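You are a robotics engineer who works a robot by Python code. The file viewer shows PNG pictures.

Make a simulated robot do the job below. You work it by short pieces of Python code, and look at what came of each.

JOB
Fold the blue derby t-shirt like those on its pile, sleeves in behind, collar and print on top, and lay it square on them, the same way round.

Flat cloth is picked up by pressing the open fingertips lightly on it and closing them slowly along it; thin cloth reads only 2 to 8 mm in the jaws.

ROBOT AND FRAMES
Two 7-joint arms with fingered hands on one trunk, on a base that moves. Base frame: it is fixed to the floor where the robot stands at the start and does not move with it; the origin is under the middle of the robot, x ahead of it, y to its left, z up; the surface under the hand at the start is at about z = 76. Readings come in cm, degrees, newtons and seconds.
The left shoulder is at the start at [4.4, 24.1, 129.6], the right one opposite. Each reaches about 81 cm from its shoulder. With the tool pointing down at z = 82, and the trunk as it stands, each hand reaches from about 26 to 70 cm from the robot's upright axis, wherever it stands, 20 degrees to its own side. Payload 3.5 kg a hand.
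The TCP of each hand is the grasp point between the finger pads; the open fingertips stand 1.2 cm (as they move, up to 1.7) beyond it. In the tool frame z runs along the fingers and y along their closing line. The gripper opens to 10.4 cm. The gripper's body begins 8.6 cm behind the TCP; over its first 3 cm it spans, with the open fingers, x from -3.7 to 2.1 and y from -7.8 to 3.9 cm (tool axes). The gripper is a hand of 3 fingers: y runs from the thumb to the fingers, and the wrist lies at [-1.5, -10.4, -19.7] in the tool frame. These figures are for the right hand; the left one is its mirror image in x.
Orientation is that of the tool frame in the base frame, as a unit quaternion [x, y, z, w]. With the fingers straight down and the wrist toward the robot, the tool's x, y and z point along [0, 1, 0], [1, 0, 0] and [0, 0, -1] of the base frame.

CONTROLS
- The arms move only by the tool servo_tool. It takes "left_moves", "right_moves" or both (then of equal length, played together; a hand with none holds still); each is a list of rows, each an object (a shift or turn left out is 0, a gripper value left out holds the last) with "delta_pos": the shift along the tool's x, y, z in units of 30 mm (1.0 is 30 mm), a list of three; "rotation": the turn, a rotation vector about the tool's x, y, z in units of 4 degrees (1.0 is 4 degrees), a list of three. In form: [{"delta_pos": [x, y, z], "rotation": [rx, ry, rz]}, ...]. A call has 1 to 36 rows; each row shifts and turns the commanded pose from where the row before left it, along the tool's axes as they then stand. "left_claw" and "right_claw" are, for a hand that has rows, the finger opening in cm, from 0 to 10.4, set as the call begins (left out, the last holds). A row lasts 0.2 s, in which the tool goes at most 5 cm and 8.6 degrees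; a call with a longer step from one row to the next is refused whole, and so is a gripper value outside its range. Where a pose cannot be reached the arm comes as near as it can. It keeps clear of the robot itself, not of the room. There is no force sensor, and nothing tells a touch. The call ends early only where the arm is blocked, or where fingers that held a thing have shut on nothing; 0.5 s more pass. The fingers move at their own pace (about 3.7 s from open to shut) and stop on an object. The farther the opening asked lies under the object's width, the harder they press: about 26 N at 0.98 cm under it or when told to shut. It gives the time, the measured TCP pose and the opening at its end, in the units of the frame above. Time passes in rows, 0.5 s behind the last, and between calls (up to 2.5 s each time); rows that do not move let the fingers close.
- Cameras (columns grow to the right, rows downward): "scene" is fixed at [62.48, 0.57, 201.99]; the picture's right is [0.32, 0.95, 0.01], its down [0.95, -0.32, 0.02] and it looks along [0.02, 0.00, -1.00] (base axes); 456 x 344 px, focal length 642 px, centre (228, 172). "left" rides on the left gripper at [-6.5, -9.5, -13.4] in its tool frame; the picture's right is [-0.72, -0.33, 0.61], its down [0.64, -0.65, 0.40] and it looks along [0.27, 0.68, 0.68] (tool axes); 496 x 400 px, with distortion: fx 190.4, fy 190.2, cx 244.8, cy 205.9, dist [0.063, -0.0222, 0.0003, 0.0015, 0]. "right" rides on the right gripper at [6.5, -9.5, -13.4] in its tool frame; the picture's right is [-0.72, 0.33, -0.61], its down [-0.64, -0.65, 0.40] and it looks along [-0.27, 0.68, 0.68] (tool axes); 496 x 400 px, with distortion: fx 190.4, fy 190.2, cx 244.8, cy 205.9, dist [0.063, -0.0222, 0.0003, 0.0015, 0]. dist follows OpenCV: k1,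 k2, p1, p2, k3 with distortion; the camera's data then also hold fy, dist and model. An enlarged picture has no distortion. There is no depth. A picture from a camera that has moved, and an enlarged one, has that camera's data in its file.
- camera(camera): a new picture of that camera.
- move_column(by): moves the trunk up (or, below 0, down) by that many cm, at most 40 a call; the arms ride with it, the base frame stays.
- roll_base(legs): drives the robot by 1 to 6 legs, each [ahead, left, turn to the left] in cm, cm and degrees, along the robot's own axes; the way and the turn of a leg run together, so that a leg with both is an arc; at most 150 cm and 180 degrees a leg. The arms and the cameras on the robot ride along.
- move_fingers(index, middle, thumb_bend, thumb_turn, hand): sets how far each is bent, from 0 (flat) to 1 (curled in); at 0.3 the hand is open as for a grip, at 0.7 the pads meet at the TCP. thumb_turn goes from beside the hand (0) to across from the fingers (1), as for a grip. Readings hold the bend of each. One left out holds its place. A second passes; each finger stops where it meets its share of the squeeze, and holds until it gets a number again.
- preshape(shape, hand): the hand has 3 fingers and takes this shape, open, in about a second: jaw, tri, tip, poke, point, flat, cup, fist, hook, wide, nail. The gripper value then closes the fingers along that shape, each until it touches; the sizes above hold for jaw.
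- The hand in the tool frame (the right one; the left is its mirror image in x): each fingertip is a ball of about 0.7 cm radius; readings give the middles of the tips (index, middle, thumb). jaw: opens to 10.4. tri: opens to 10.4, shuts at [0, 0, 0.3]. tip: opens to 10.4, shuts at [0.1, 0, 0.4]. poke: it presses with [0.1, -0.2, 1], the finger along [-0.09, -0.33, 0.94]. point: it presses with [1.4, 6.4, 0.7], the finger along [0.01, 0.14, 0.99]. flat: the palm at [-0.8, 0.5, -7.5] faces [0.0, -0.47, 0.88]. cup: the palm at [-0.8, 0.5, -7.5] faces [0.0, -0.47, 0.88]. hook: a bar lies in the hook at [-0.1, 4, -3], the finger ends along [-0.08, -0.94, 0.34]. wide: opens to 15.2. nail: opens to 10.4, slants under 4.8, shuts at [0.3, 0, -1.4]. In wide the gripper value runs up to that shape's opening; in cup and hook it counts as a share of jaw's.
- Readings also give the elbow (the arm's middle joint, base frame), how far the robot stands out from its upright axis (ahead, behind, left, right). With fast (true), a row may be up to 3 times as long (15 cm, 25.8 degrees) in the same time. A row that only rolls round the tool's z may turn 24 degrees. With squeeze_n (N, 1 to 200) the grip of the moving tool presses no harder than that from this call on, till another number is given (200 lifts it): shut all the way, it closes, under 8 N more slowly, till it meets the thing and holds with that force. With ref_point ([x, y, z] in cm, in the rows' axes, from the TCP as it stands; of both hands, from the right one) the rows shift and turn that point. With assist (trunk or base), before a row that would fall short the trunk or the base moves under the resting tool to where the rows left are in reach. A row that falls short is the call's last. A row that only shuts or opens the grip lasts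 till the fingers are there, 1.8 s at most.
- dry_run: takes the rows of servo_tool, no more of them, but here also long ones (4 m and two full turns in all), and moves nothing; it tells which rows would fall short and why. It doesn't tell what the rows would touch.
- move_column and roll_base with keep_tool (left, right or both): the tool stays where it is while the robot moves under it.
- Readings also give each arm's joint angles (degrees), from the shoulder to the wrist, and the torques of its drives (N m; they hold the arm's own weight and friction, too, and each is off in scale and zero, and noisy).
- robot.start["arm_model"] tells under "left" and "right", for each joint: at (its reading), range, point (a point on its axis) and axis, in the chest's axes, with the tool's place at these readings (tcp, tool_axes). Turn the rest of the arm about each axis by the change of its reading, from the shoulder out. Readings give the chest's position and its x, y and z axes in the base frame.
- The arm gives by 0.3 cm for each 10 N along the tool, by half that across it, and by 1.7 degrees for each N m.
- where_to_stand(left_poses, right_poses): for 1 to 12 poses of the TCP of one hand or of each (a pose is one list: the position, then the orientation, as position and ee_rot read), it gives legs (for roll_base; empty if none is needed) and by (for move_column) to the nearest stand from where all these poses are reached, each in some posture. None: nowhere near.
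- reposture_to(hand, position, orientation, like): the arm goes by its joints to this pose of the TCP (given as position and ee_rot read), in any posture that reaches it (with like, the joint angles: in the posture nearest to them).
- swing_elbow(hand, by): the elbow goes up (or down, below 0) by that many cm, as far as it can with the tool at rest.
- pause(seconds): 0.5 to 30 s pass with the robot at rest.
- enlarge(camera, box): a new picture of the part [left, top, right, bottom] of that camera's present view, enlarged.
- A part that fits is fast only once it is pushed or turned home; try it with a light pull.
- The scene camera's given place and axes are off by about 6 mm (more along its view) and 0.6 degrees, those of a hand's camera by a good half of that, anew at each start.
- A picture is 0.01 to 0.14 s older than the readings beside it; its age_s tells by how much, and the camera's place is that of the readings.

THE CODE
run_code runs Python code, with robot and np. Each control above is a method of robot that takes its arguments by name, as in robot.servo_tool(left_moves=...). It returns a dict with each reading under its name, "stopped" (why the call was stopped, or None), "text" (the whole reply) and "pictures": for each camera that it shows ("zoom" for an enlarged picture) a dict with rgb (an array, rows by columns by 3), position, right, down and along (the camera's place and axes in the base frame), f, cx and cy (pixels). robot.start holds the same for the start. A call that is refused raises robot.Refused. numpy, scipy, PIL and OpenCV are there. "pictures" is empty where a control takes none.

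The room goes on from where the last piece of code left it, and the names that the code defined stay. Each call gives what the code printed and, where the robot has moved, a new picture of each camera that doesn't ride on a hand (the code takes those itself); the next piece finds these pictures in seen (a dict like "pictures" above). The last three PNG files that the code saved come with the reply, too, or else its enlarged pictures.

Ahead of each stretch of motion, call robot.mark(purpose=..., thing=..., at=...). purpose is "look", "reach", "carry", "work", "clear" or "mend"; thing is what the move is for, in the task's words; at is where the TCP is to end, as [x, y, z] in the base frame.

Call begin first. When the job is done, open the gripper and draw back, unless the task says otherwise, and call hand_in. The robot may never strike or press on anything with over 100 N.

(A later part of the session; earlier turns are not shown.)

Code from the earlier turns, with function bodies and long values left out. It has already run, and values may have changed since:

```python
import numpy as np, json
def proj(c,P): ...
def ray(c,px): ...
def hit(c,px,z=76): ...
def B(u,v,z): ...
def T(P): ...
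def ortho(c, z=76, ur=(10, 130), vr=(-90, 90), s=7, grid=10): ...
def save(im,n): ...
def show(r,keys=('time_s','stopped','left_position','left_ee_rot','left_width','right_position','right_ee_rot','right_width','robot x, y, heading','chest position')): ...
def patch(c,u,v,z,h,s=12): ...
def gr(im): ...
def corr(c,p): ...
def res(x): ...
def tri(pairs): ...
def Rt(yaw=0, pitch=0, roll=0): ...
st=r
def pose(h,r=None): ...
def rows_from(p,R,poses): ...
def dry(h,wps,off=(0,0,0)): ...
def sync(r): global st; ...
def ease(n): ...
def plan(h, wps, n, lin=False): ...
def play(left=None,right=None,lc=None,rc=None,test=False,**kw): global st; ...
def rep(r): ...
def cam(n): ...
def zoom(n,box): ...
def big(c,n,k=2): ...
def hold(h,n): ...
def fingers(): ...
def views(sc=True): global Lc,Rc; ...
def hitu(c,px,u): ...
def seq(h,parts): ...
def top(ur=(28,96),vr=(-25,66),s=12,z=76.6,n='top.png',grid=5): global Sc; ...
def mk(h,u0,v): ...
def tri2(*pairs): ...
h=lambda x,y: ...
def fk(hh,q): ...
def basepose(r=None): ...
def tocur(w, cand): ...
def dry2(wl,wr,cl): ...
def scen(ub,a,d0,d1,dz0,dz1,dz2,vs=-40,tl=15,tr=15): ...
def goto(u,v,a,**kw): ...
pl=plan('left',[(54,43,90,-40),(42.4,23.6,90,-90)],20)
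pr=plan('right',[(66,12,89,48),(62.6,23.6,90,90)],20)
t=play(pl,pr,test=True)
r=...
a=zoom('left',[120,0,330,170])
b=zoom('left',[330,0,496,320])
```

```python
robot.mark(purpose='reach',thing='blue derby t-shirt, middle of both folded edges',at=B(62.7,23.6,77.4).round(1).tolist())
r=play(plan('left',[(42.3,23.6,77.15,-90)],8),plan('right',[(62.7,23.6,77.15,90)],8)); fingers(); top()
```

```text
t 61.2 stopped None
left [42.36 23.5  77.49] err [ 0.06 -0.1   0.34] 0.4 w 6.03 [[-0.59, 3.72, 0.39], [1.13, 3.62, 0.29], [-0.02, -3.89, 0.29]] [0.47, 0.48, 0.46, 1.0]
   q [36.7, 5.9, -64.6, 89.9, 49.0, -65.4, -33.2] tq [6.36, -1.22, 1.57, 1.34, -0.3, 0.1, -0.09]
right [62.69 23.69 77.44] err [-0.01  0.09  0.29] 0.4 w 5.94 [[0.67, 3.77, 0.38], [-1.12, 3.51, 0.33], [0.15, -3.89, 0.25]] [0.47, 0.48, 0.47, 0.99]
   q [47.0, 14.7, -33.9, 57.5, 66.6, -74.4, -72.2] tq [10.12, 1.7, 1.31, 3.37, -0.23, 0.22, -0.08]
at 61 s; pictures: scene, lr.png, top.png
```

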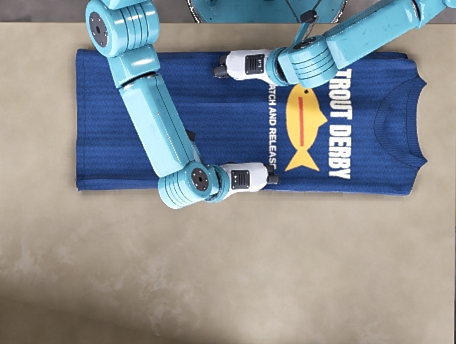

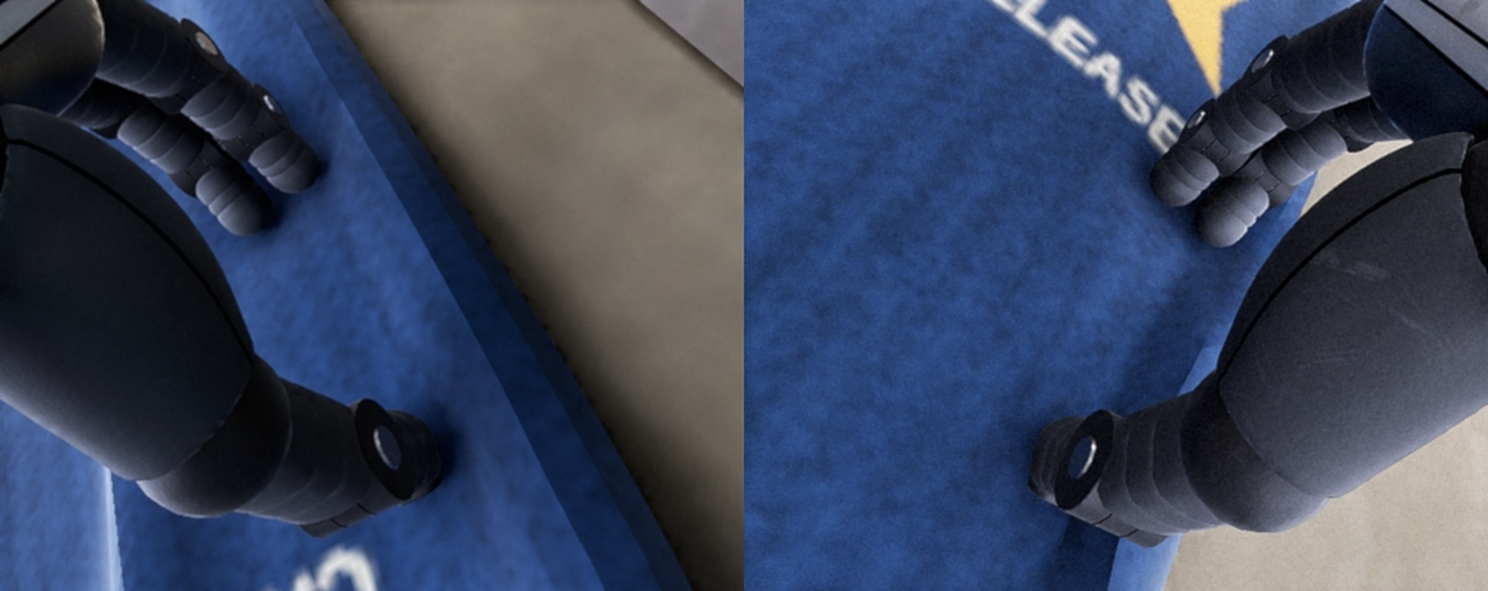

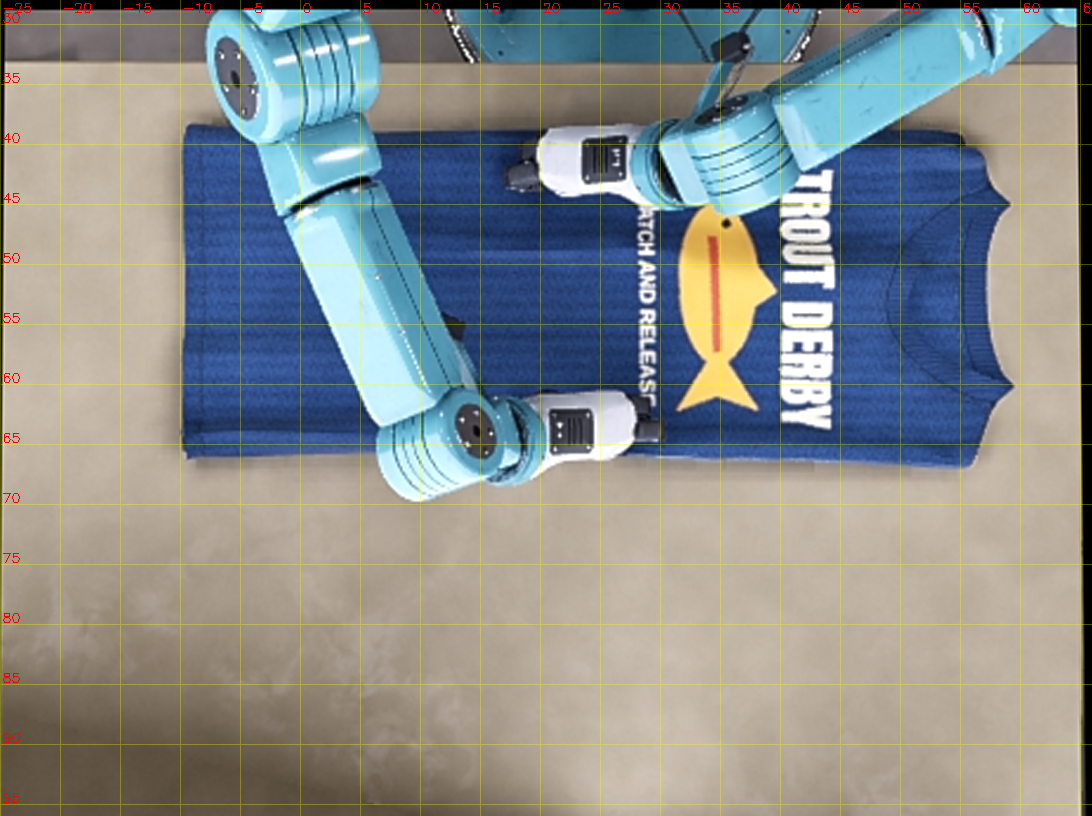

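```python
robot.mark(purpose='reach',thing='blue derby t-shirt, pinch the cross fold line',at=B(62.7,23.6,77.4).round(1).tolist())
r=play(hold('left',3),hold('right',3),0.0,0.0); fingers(); top(); views()
```

```text
t 65.3 stopped None
left [42.43 23.45 77.54] err [ 0.13 -0.15  0.39] 0.3 w 0.12 [[-0.58, 0.09, 0.29], [0.68, 0.24, 0.42], [-0.01, -1.78, 0.25]] [0.71, 0.71, 0.62, 1.0]
   q [36.8, 5.8, -64.6, 89.9, 48.8, -65.5, -33.0] tq [6.21, -1.2, 1.08, 1.36, -0.23, -0.51, -0.03]
right [62.71 23.68 77.5 ] err [0.01 0.08 0.35] 0.4 w 0.0 [[0.61, 0.07, 0.42], [-1.24, 0.21, 0.41], [-0.1, -1.74, 0.27]] [0.71, 0.71, 0.64, 1.0]
   q [47.0, 14.8, -33.9, 57.6, 66.6, -74.4, -72.1] tq [9.85, 1.56, 1.06, 2.74, -0.24, -0.02, -0.1]
at 66 s; pictures: scene, lr.png, top.png, hands.png
```

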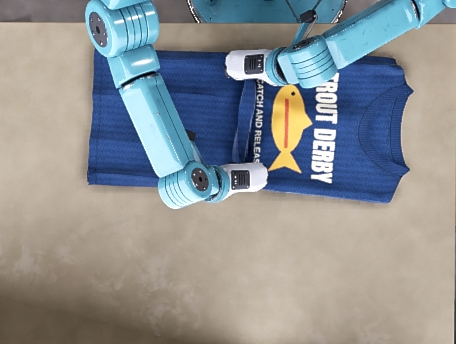

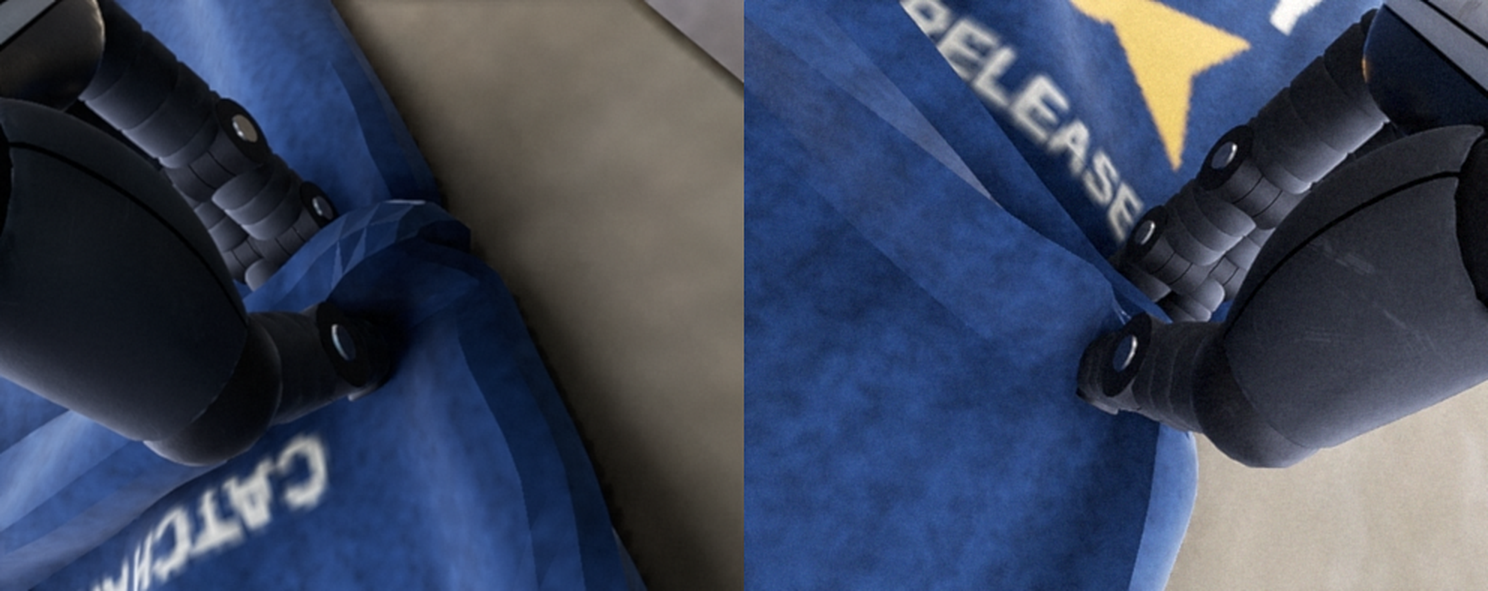

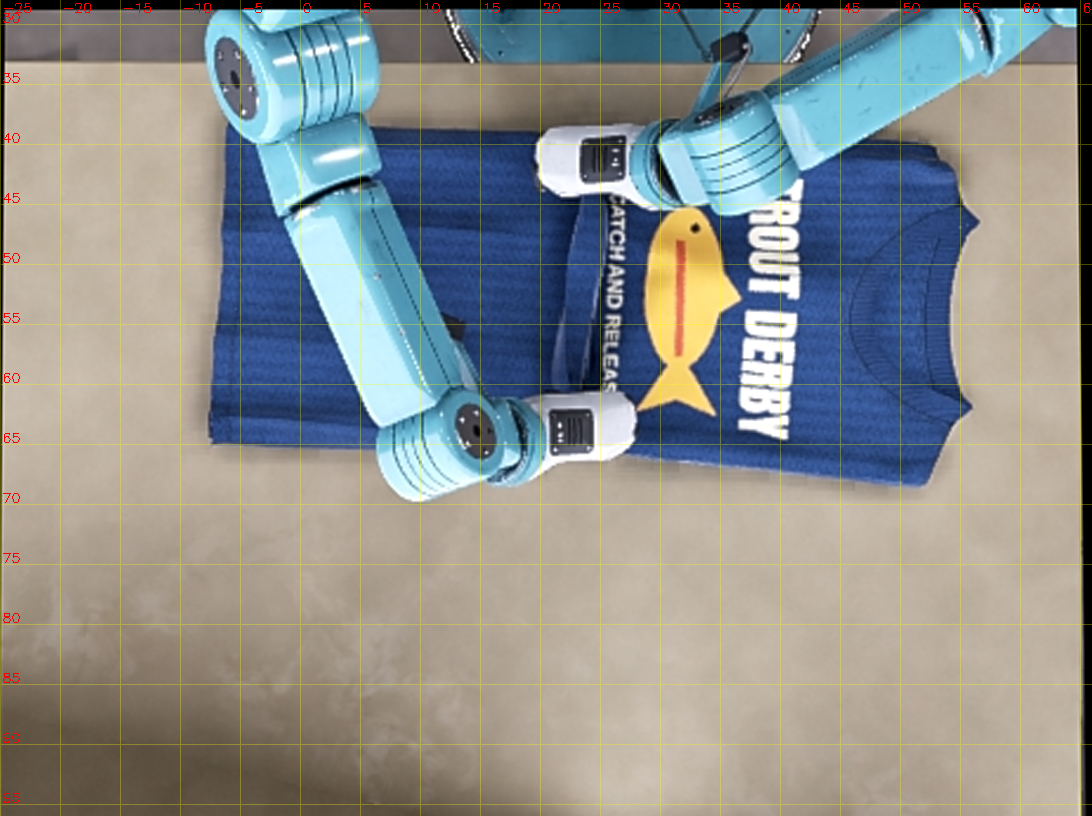

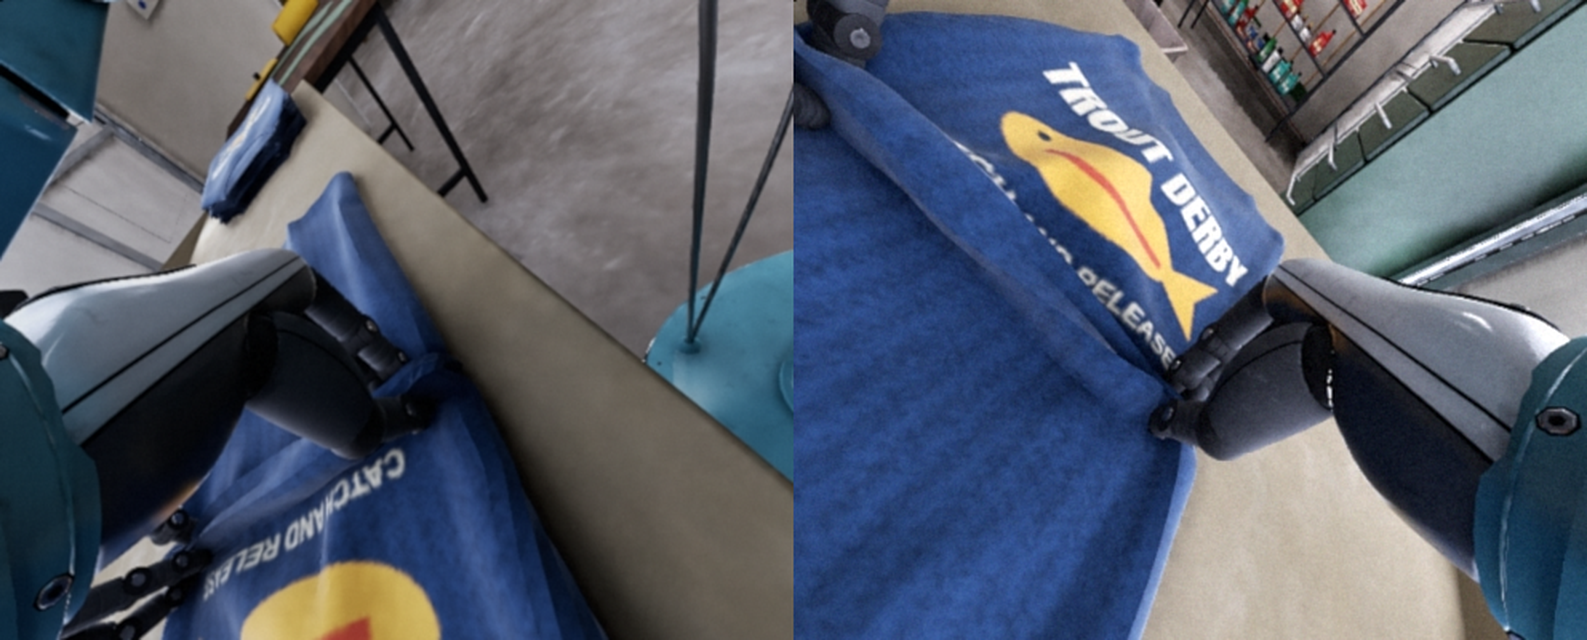

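```python
u0,v0,a0=basepose(); print(u0,v0,a0)
OFF=0.75
def both(wps,n,lin=False,ul=42.2,ur=62.8):
    # wps: (v,z,tiltL,tiltR); v is the pinch line
    return (plan('left',[(ul,v-OFF,z,-90,-tl) for v,z,tl,tr in wps],n,lin),plan('right',[(ur,v+OFF,z,90,tr) for v,z,tl,tr in wps],n,lin))
for tl in (15,8,0):
  for vb in (-46,):
    wl=[];wr=[];cl=[]
    for v,z,f,c in [(25,85,0,v0),(30,98,0,v0),(36.5,112,0,v0)]+[(-40-26.5*f,109.5-26*f,f,vb) for f in (0,.2,.4,.6,.8,1)]:
        du=0 if c==v0 else -1
        wl.append((42.2+du,v-OFF,z,-90,-tl*f)); wr.append((62.8+du,v+OFF,z,90,15*f)); cl.append((u0+du,c,a0,0))
    print(tl,vb,dry2(wl,wr,cl))
robot.mark(purpose='work',thing='blue derby t-shirt, fold in half',at=B(62.8,37.3,112).round(1).tolist())
pl,pr=both([(23.7,80,0,0),(27,91,0,0)],11)
r=play(pl,pr); views(); top(); fingers()
```

```text
8.41437276327183 30.8777870159231 5.1
15 -46 left hand would fall short: row 9 (row 9: joint 2 at its end (1 is at the shoulder); short by 1.6 cm and 1.0 degrees; no clear posture reaches the last pose from here; it does with the base -7.1 cm ahead and -7.1 to the left; it does with the tool turned by [-13.0, -6.0, -3.0] degrees about the base axes; with assist the robot looks for a place from which the rows are in reach)
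8 -46 every row is in reach
0 -46 every row is in reach
t 69.4 stopped None
left [42.28 26.14 90.92] err [ 0.08 -0.11 -0.08] 0.1 w 0.0 [[-0.59, -0.09, 0.27], [0.9, 0.17, 0.43], [0.1, -1.69, 0.34]] [0.71, 0.71, 0.63, 1.0]
   q [45.5, 8.4, -57.6, 109.9, 55.6, -84.3, -19.3] tq [10.9, -3.76, 3.99, 3.62, 0.3, 0.52, 0.06]
right [62.8  27.76 90.9 ] err [-0.    0.01 -0.1 ] 0.2 w 0.0 [[0.61, -0.06, 0.35], [-0.83, 0.27, 0.56], [0.07, -1.74, 0.44]] [0.71, 0.71, 0.65, 1.0]
   q [54.7, 14.6, -33.6, 74.6, 66.1, -87.4, -51.9] tq [14.39, 0.35, 3.15, 4.71, 0.53, 0.32, -0.02]
at 71 s; pictures: scene, hands.png, top.png, lr.png
```

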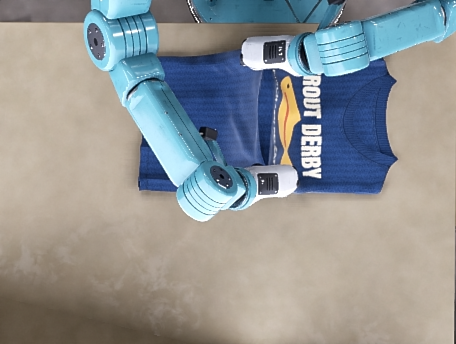

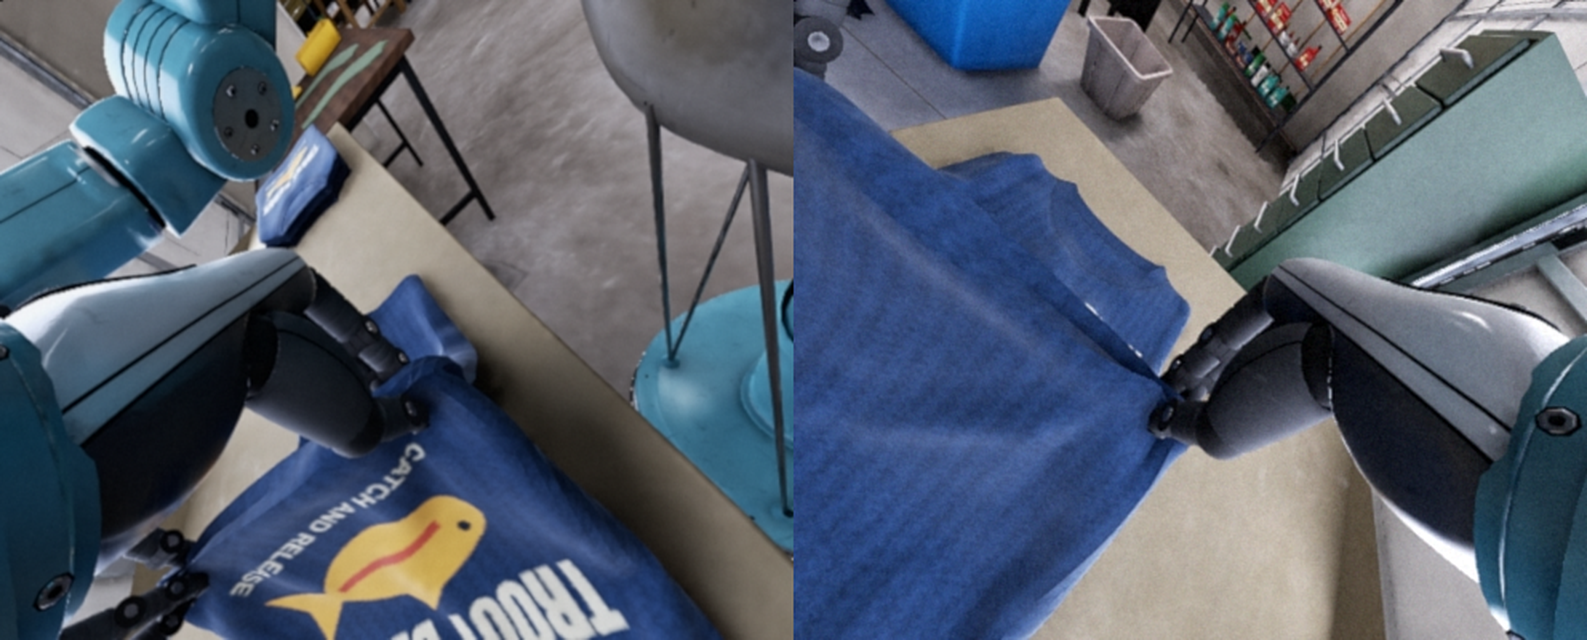

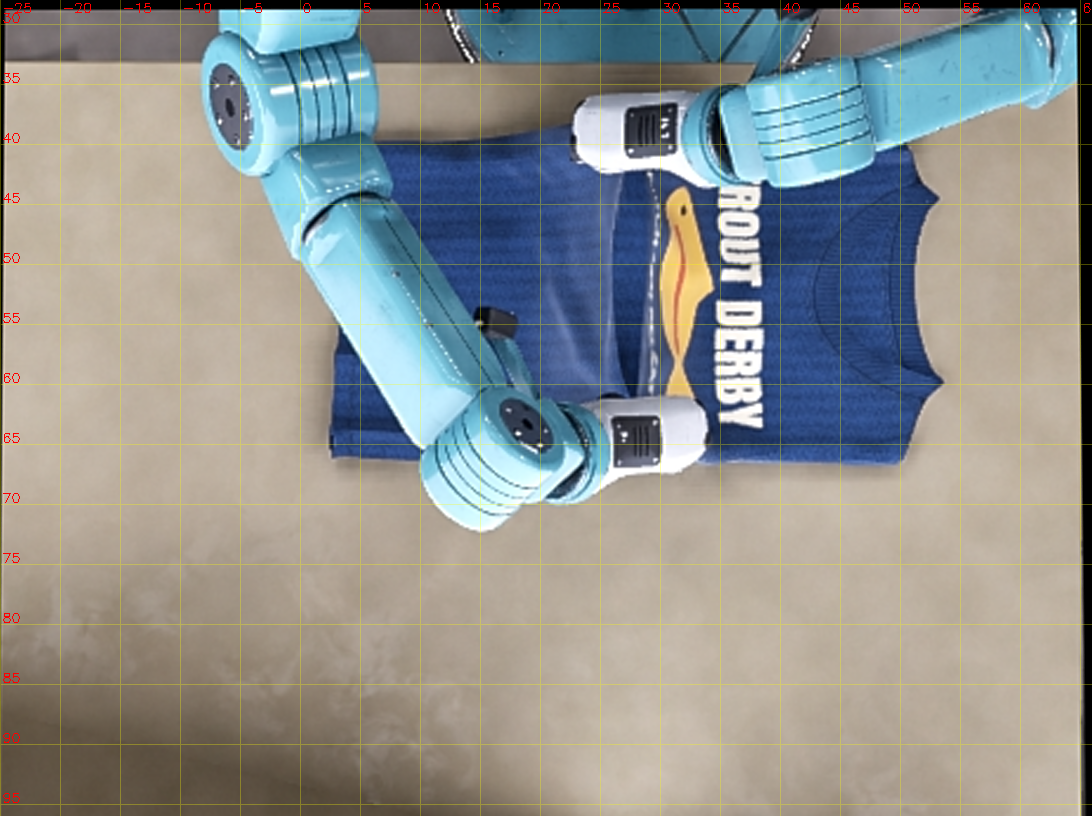

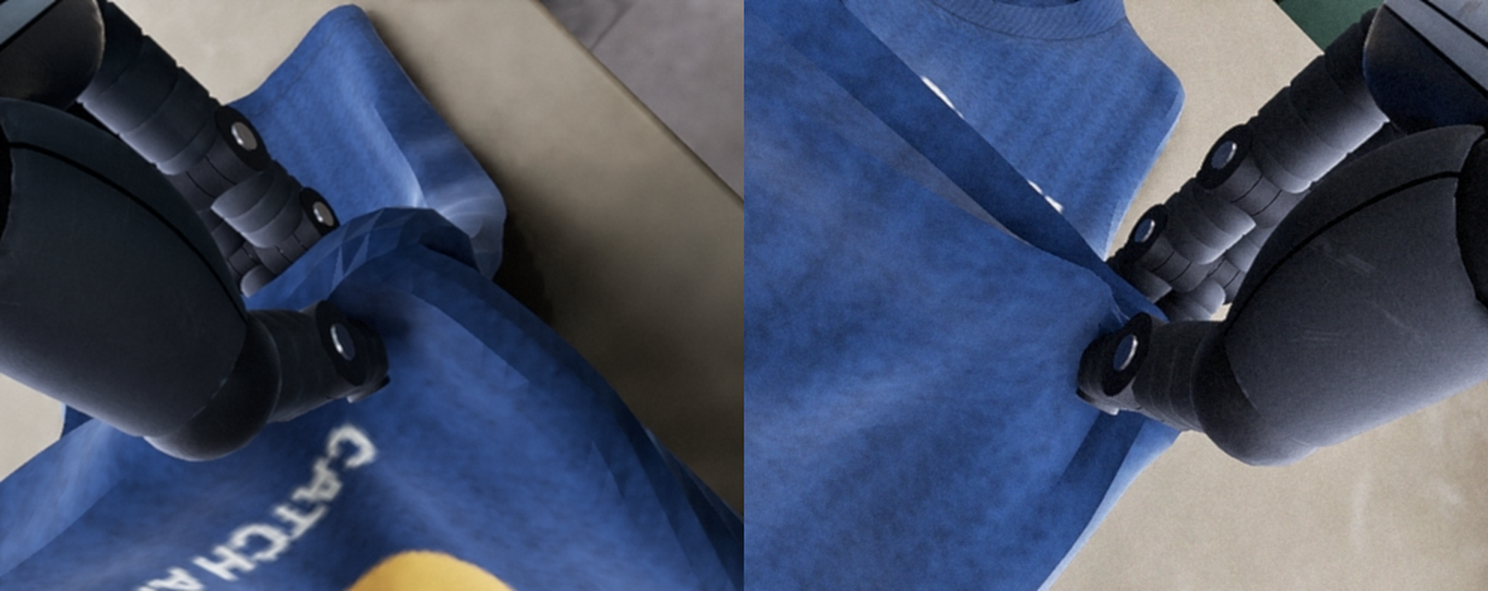

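```python
pl,pr=both([(32,102,0,0),(36.5,112,0,0)],16)
t=play(pl,pr,test=True)
if 'short' not in t:
    r=play(pl,pr); views(); top()
```

```text
every row is in reach
left fingertips at the last pose, as now bent (base frame): [[50.9, 20.5, 111.6], [52.3, 19.8, 111.5], [52.2, 21.9, 111.6]]
right fingertips at the last pose, as now bent (base frame): [[70.8, 15.3, 111.6], [72.2, 15.0, 111.4], [70.8, 13.5, 111.5]]
t 77.9 stopped None
left [ 42.35  35.68 111.87] err [ 0.15 -0.07 -0.13] 0.1 w 0.0 [[-0.59, -0.09, 0.27], [0.9, 0.17, 0.43], [0.1, -1.69, 0.34]] [0.71, 0.71, 0.63, 1.0]
   q [74.2, 18.9, -42.7, 119.7, 90.9, -97.2, -2.9] tq [13.11, -0.82, 4.89, 0.04, 0.2, 0.49, -0.01]
right [ 62.75  37.2  111.93] err [-0.05 -0.05 -0.07] 0.3 w 0.0 [[0.61, -0.06, 0.35], [-0.83, 0.27, 0.56], [0.07, -1.74, 0.44]] [0.71, 0.71, 0.65, 1.0]
   q [85.3, 4.3, -42.7, 64.7, 77.8, -93.7, -33.0] tq [16.08, -0.27, 3.78, 3.68, 0.38, 0.53, -0.02]
at 79 s; pictures: scene, hands.png, top.png
```

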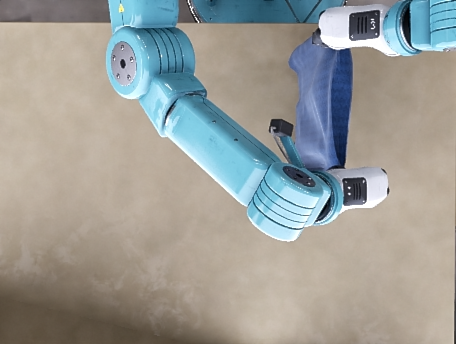

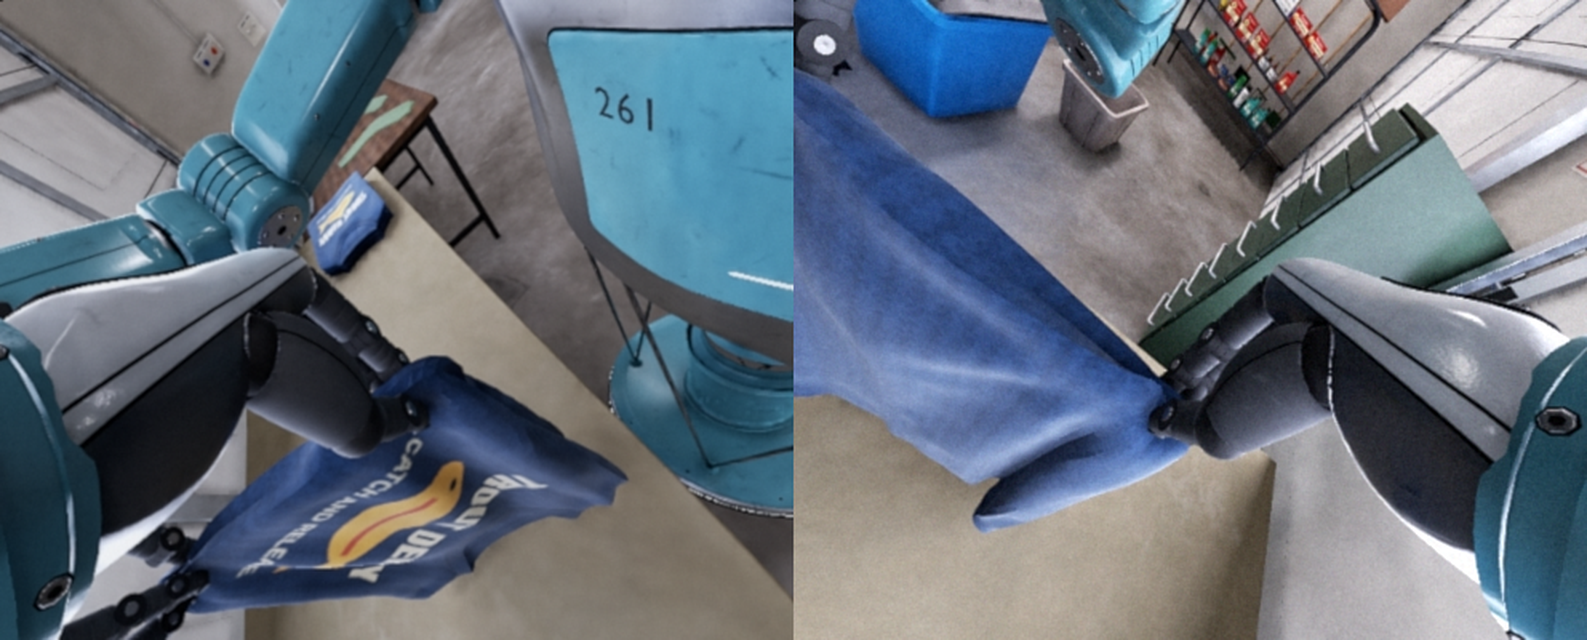

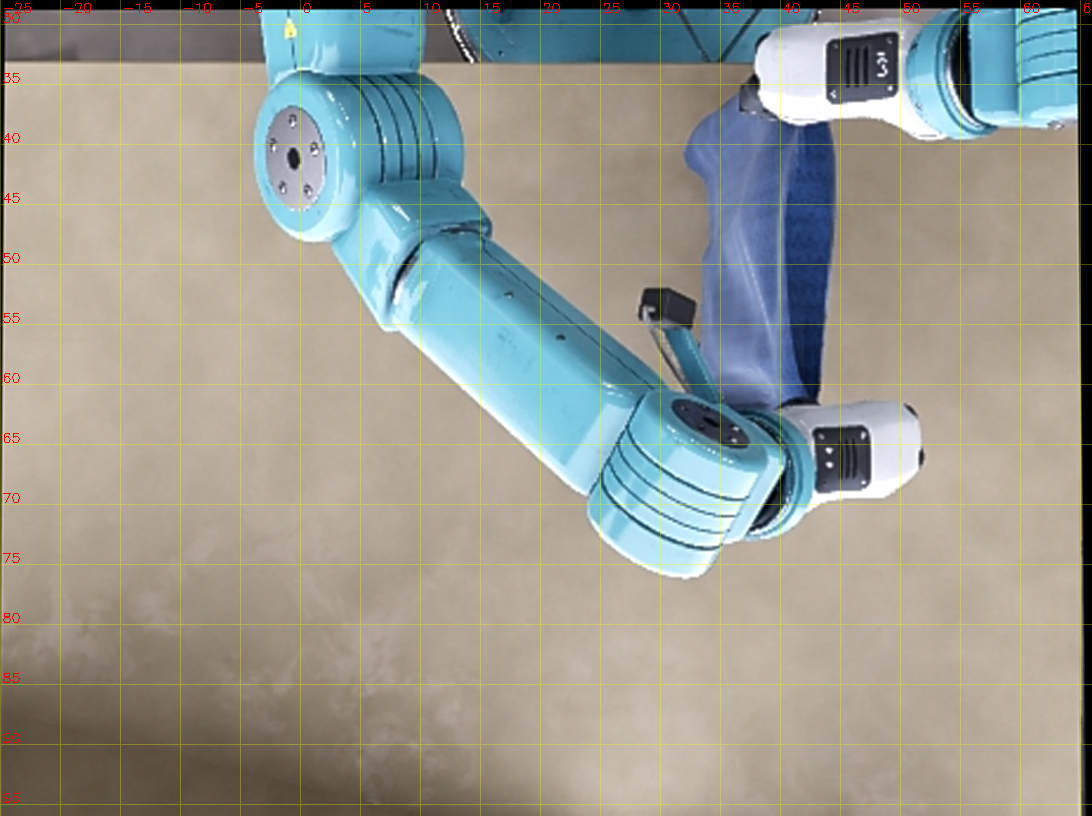

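```python
za=zoom('left',[100,210,410,400]); big(za,'z1.png',3)
zb=zoom('right',[0,170,270,350]); big(zb,'z2.png',3)
zc=zoom('scene',[265,15,385,185]); big(zc,'z3.png',3)
print(za['rgb'].shape,zb['rgb'].shape,zc['rgb'].shape)
```

```text
(394, 496, 3) (394, 496, 3) (344, 456, 3)
at 79 s; pictures: z1.png, z2.png, z3.png
```

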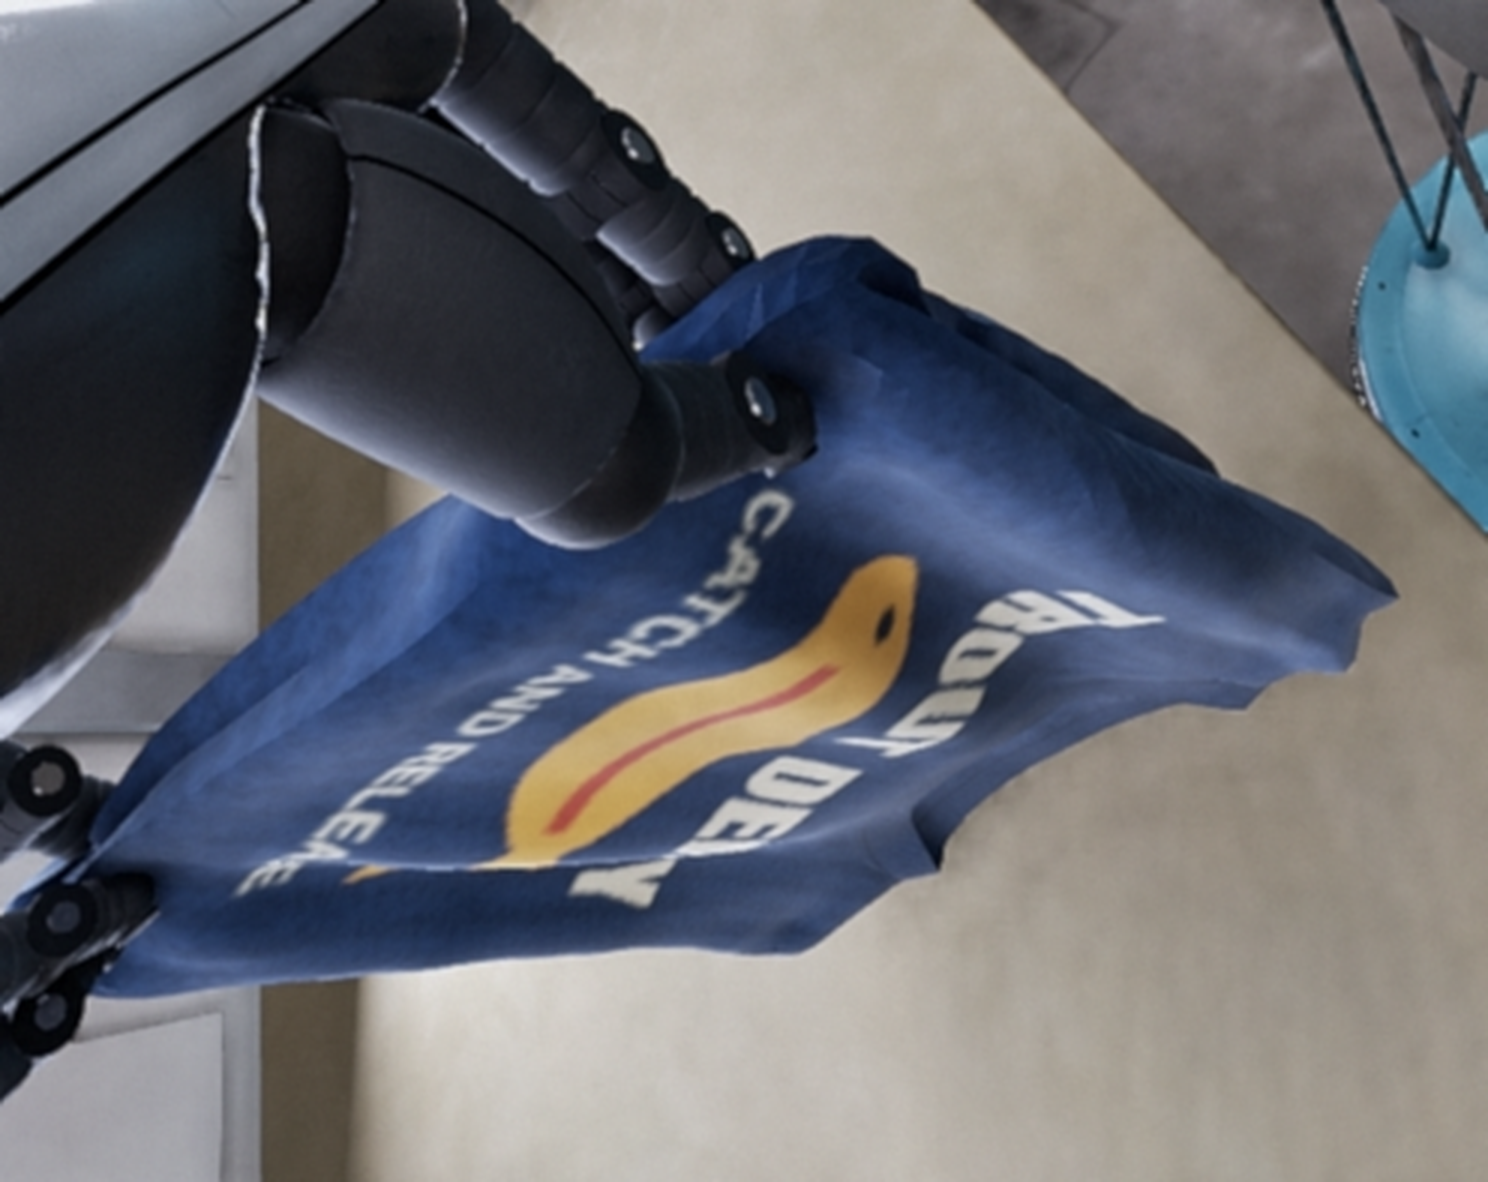

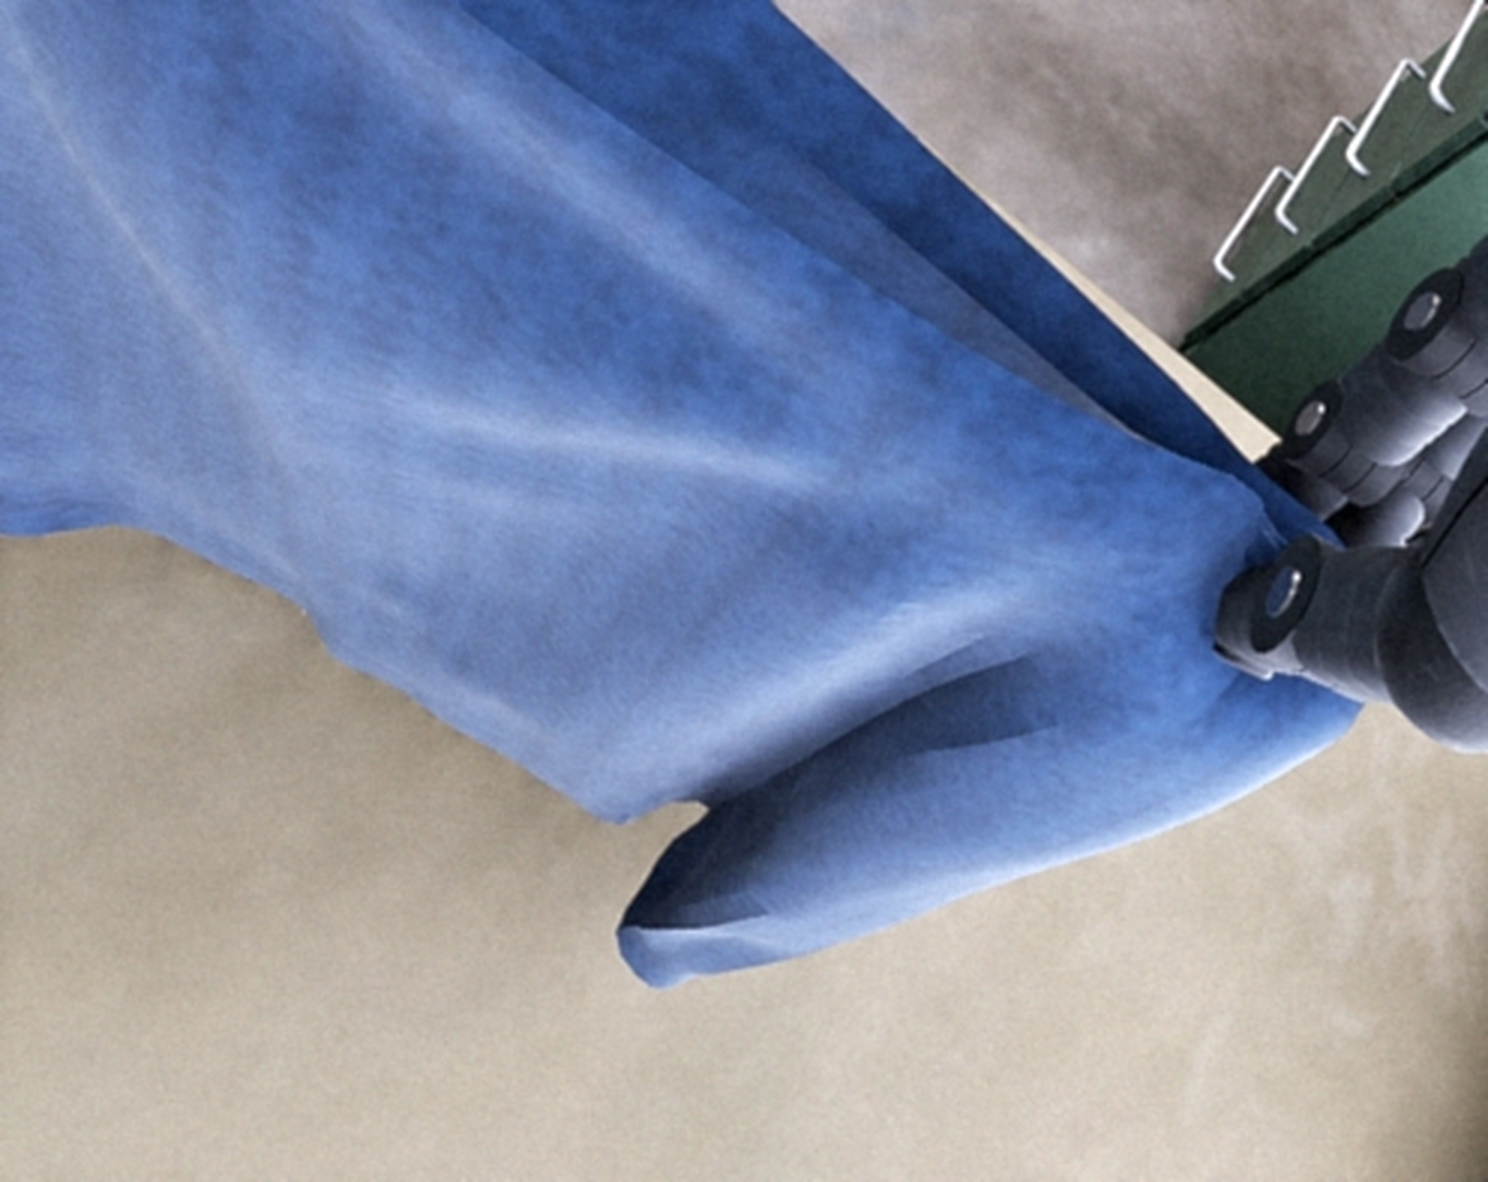

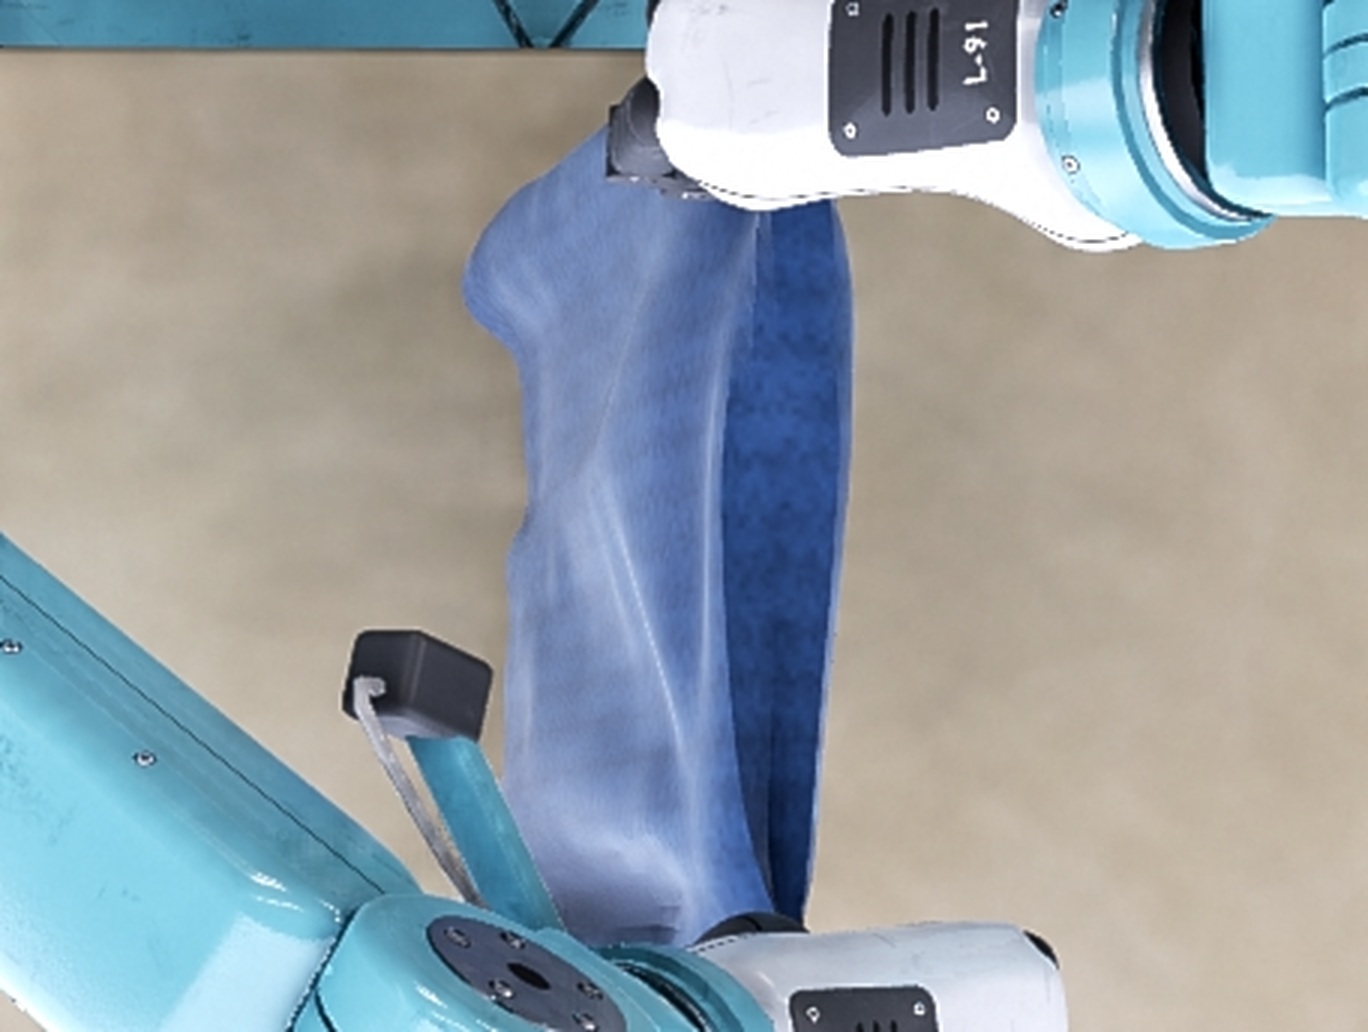

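```python
for z in (78.5,79.5,80.5):
    print(z,'collar tips',[T(hit(za,np.array(p)/3,z)).round(1)[:2].tolist() for p in [(1247,708),(940,872)]], 'shoulders',[T(hit(za,np.array(p)/3,z+4.3)).round(1)[:2].tolist() for p in [(1397,595),(1350,670),(805,950)]])
for z in (81,82,83):
    print(z,'hem',[T(hit(zb,np.array(p)/3,z)).round(1)[:2].tolist() for p in [(650,985),(620,930),(690,800),(620,822),(330,650),(120,525)]],'scene',[T(hit(zc,np.array(p)/3,z)).round(1)[:2].tolist() for p in [(463,290),(520,350),(508,560),(505,770)]])
print('leg foot',T(hit(Lc,(497/1.6,236/1.6),0)).round(1),'own corner',T(hit(Lc,(376/1.6,168/1.6),76)).round(1), st['stands out'])
zl=zoom('left',[185,40,325,180]); big(zl,'z1.png')
```

```text
78.5 collar tips [[44.0, 41.1], [59.0, 41.0]] shoulders [[36.9, 40.7], [39.7, 41.9], [64.0, 41.5]]
79.5 collar tips [[43.9, 41.2], [58.6, 41.1]] shoulders [[36.9, 40.8], [39.6, 42.0], [63.3, 41.6]]
80.5 collar tips [[43.7, 41.3], [58.1, 41.2]] shoulders [[36.8, 40.9], [39.5, 42.0], [62.7, 41.6]]
81 hem [[63.5, 29.8], [61.8, 30.6], [61.1, 34.4], [59.7, 32.9], [50.1, 33.0], [43.9, 33.1]] scene [[41.7, 31.7], [43.5, 33.5], [50.1, 33.1], [56.6, 33.1]]
82 hem [[63.4, 29.8], [61.7, 30.6], [61.0, 34.2], [59.7, 32.8], [50.2, 32.9], [44.2, 33.0]] scene [[41.8, 31.6], [43.7, 33.4], [50.1, 33.0], [56.7, 33.0]]
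83 hem [[63.2, 29.7], [61.6, 30.5], [60.9, 34.1], [59.6, 32.7], [50.4, 32.8], [44.4, 32.9]] scene [[41.9, 31.5], [43.8, 33.2], [50.2, 32.9], [56.7, 32.8]]
leg foot [  8.3 -79.2   0. ] own corner [ 32.9 -69.9  76. ] [60.0, 24.0, 39.0, 32.0]
at 79 s; pictures: z1.png
```

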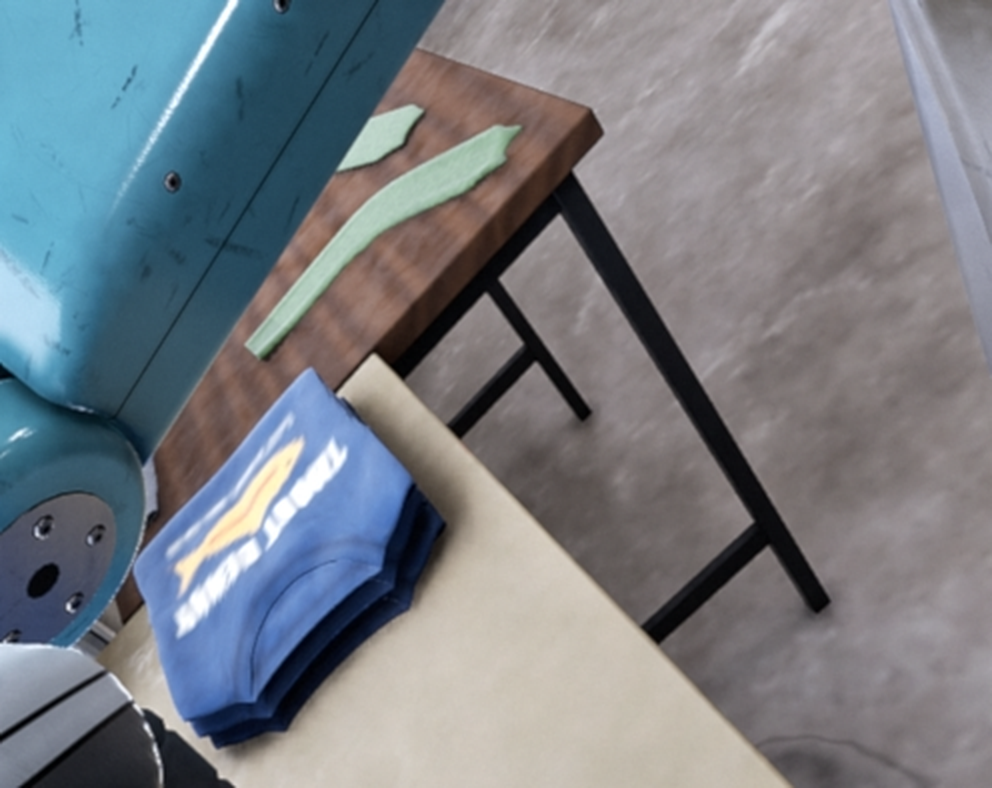

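```python
robot.mark(purpose='carry',thing='blue derby t-shirt to its pile',at=B(61.8,-22,112).round(1).tolist())
r=goto(7.4,-28.5,5.1); rep(r); views()
zl=zoom('left',[150,100,400,300]); big(zl,'z1.png',3)
```

```text
base [  7.91 -27.97   5.7 ] None
t 82.3 stopped None
left [ 41.5  -23.3  111.85] err [0. 0. 0.] 0.0 w 0.0 [[-0.59, -0.09, 0.27], [0.9, 0.17, 0.43], [0.1, -1.69, 0.34]] [0.71, 0.71, 0.63, 1.0]
   q [74.2, 18.9, -42.7, 119.8, 90.8, -97.2, -2.9] tq [12.51, -0.2, 5.05, 0.22, 0.16, 0.58, 0.04]
right [ 61.91 -21.59 111.89] err [0. 0. 0.] 0.0 w 0.0 [[0.51, 0.08, 0.3], [-0.83, 0.27, 0.56], [0.07, -1.74, 0.44]] [0.71, 0.71, 0.65, 1.0]
   q [85.2, 4.3, -42.7, 64.7, 77.7, -93.7, -32.9] tq [16.7, -0.71, 3.86, 3.29, 0.42, 0.45, -0.02]
at 83 s; pictures: scene, hands.png, z1.png
```

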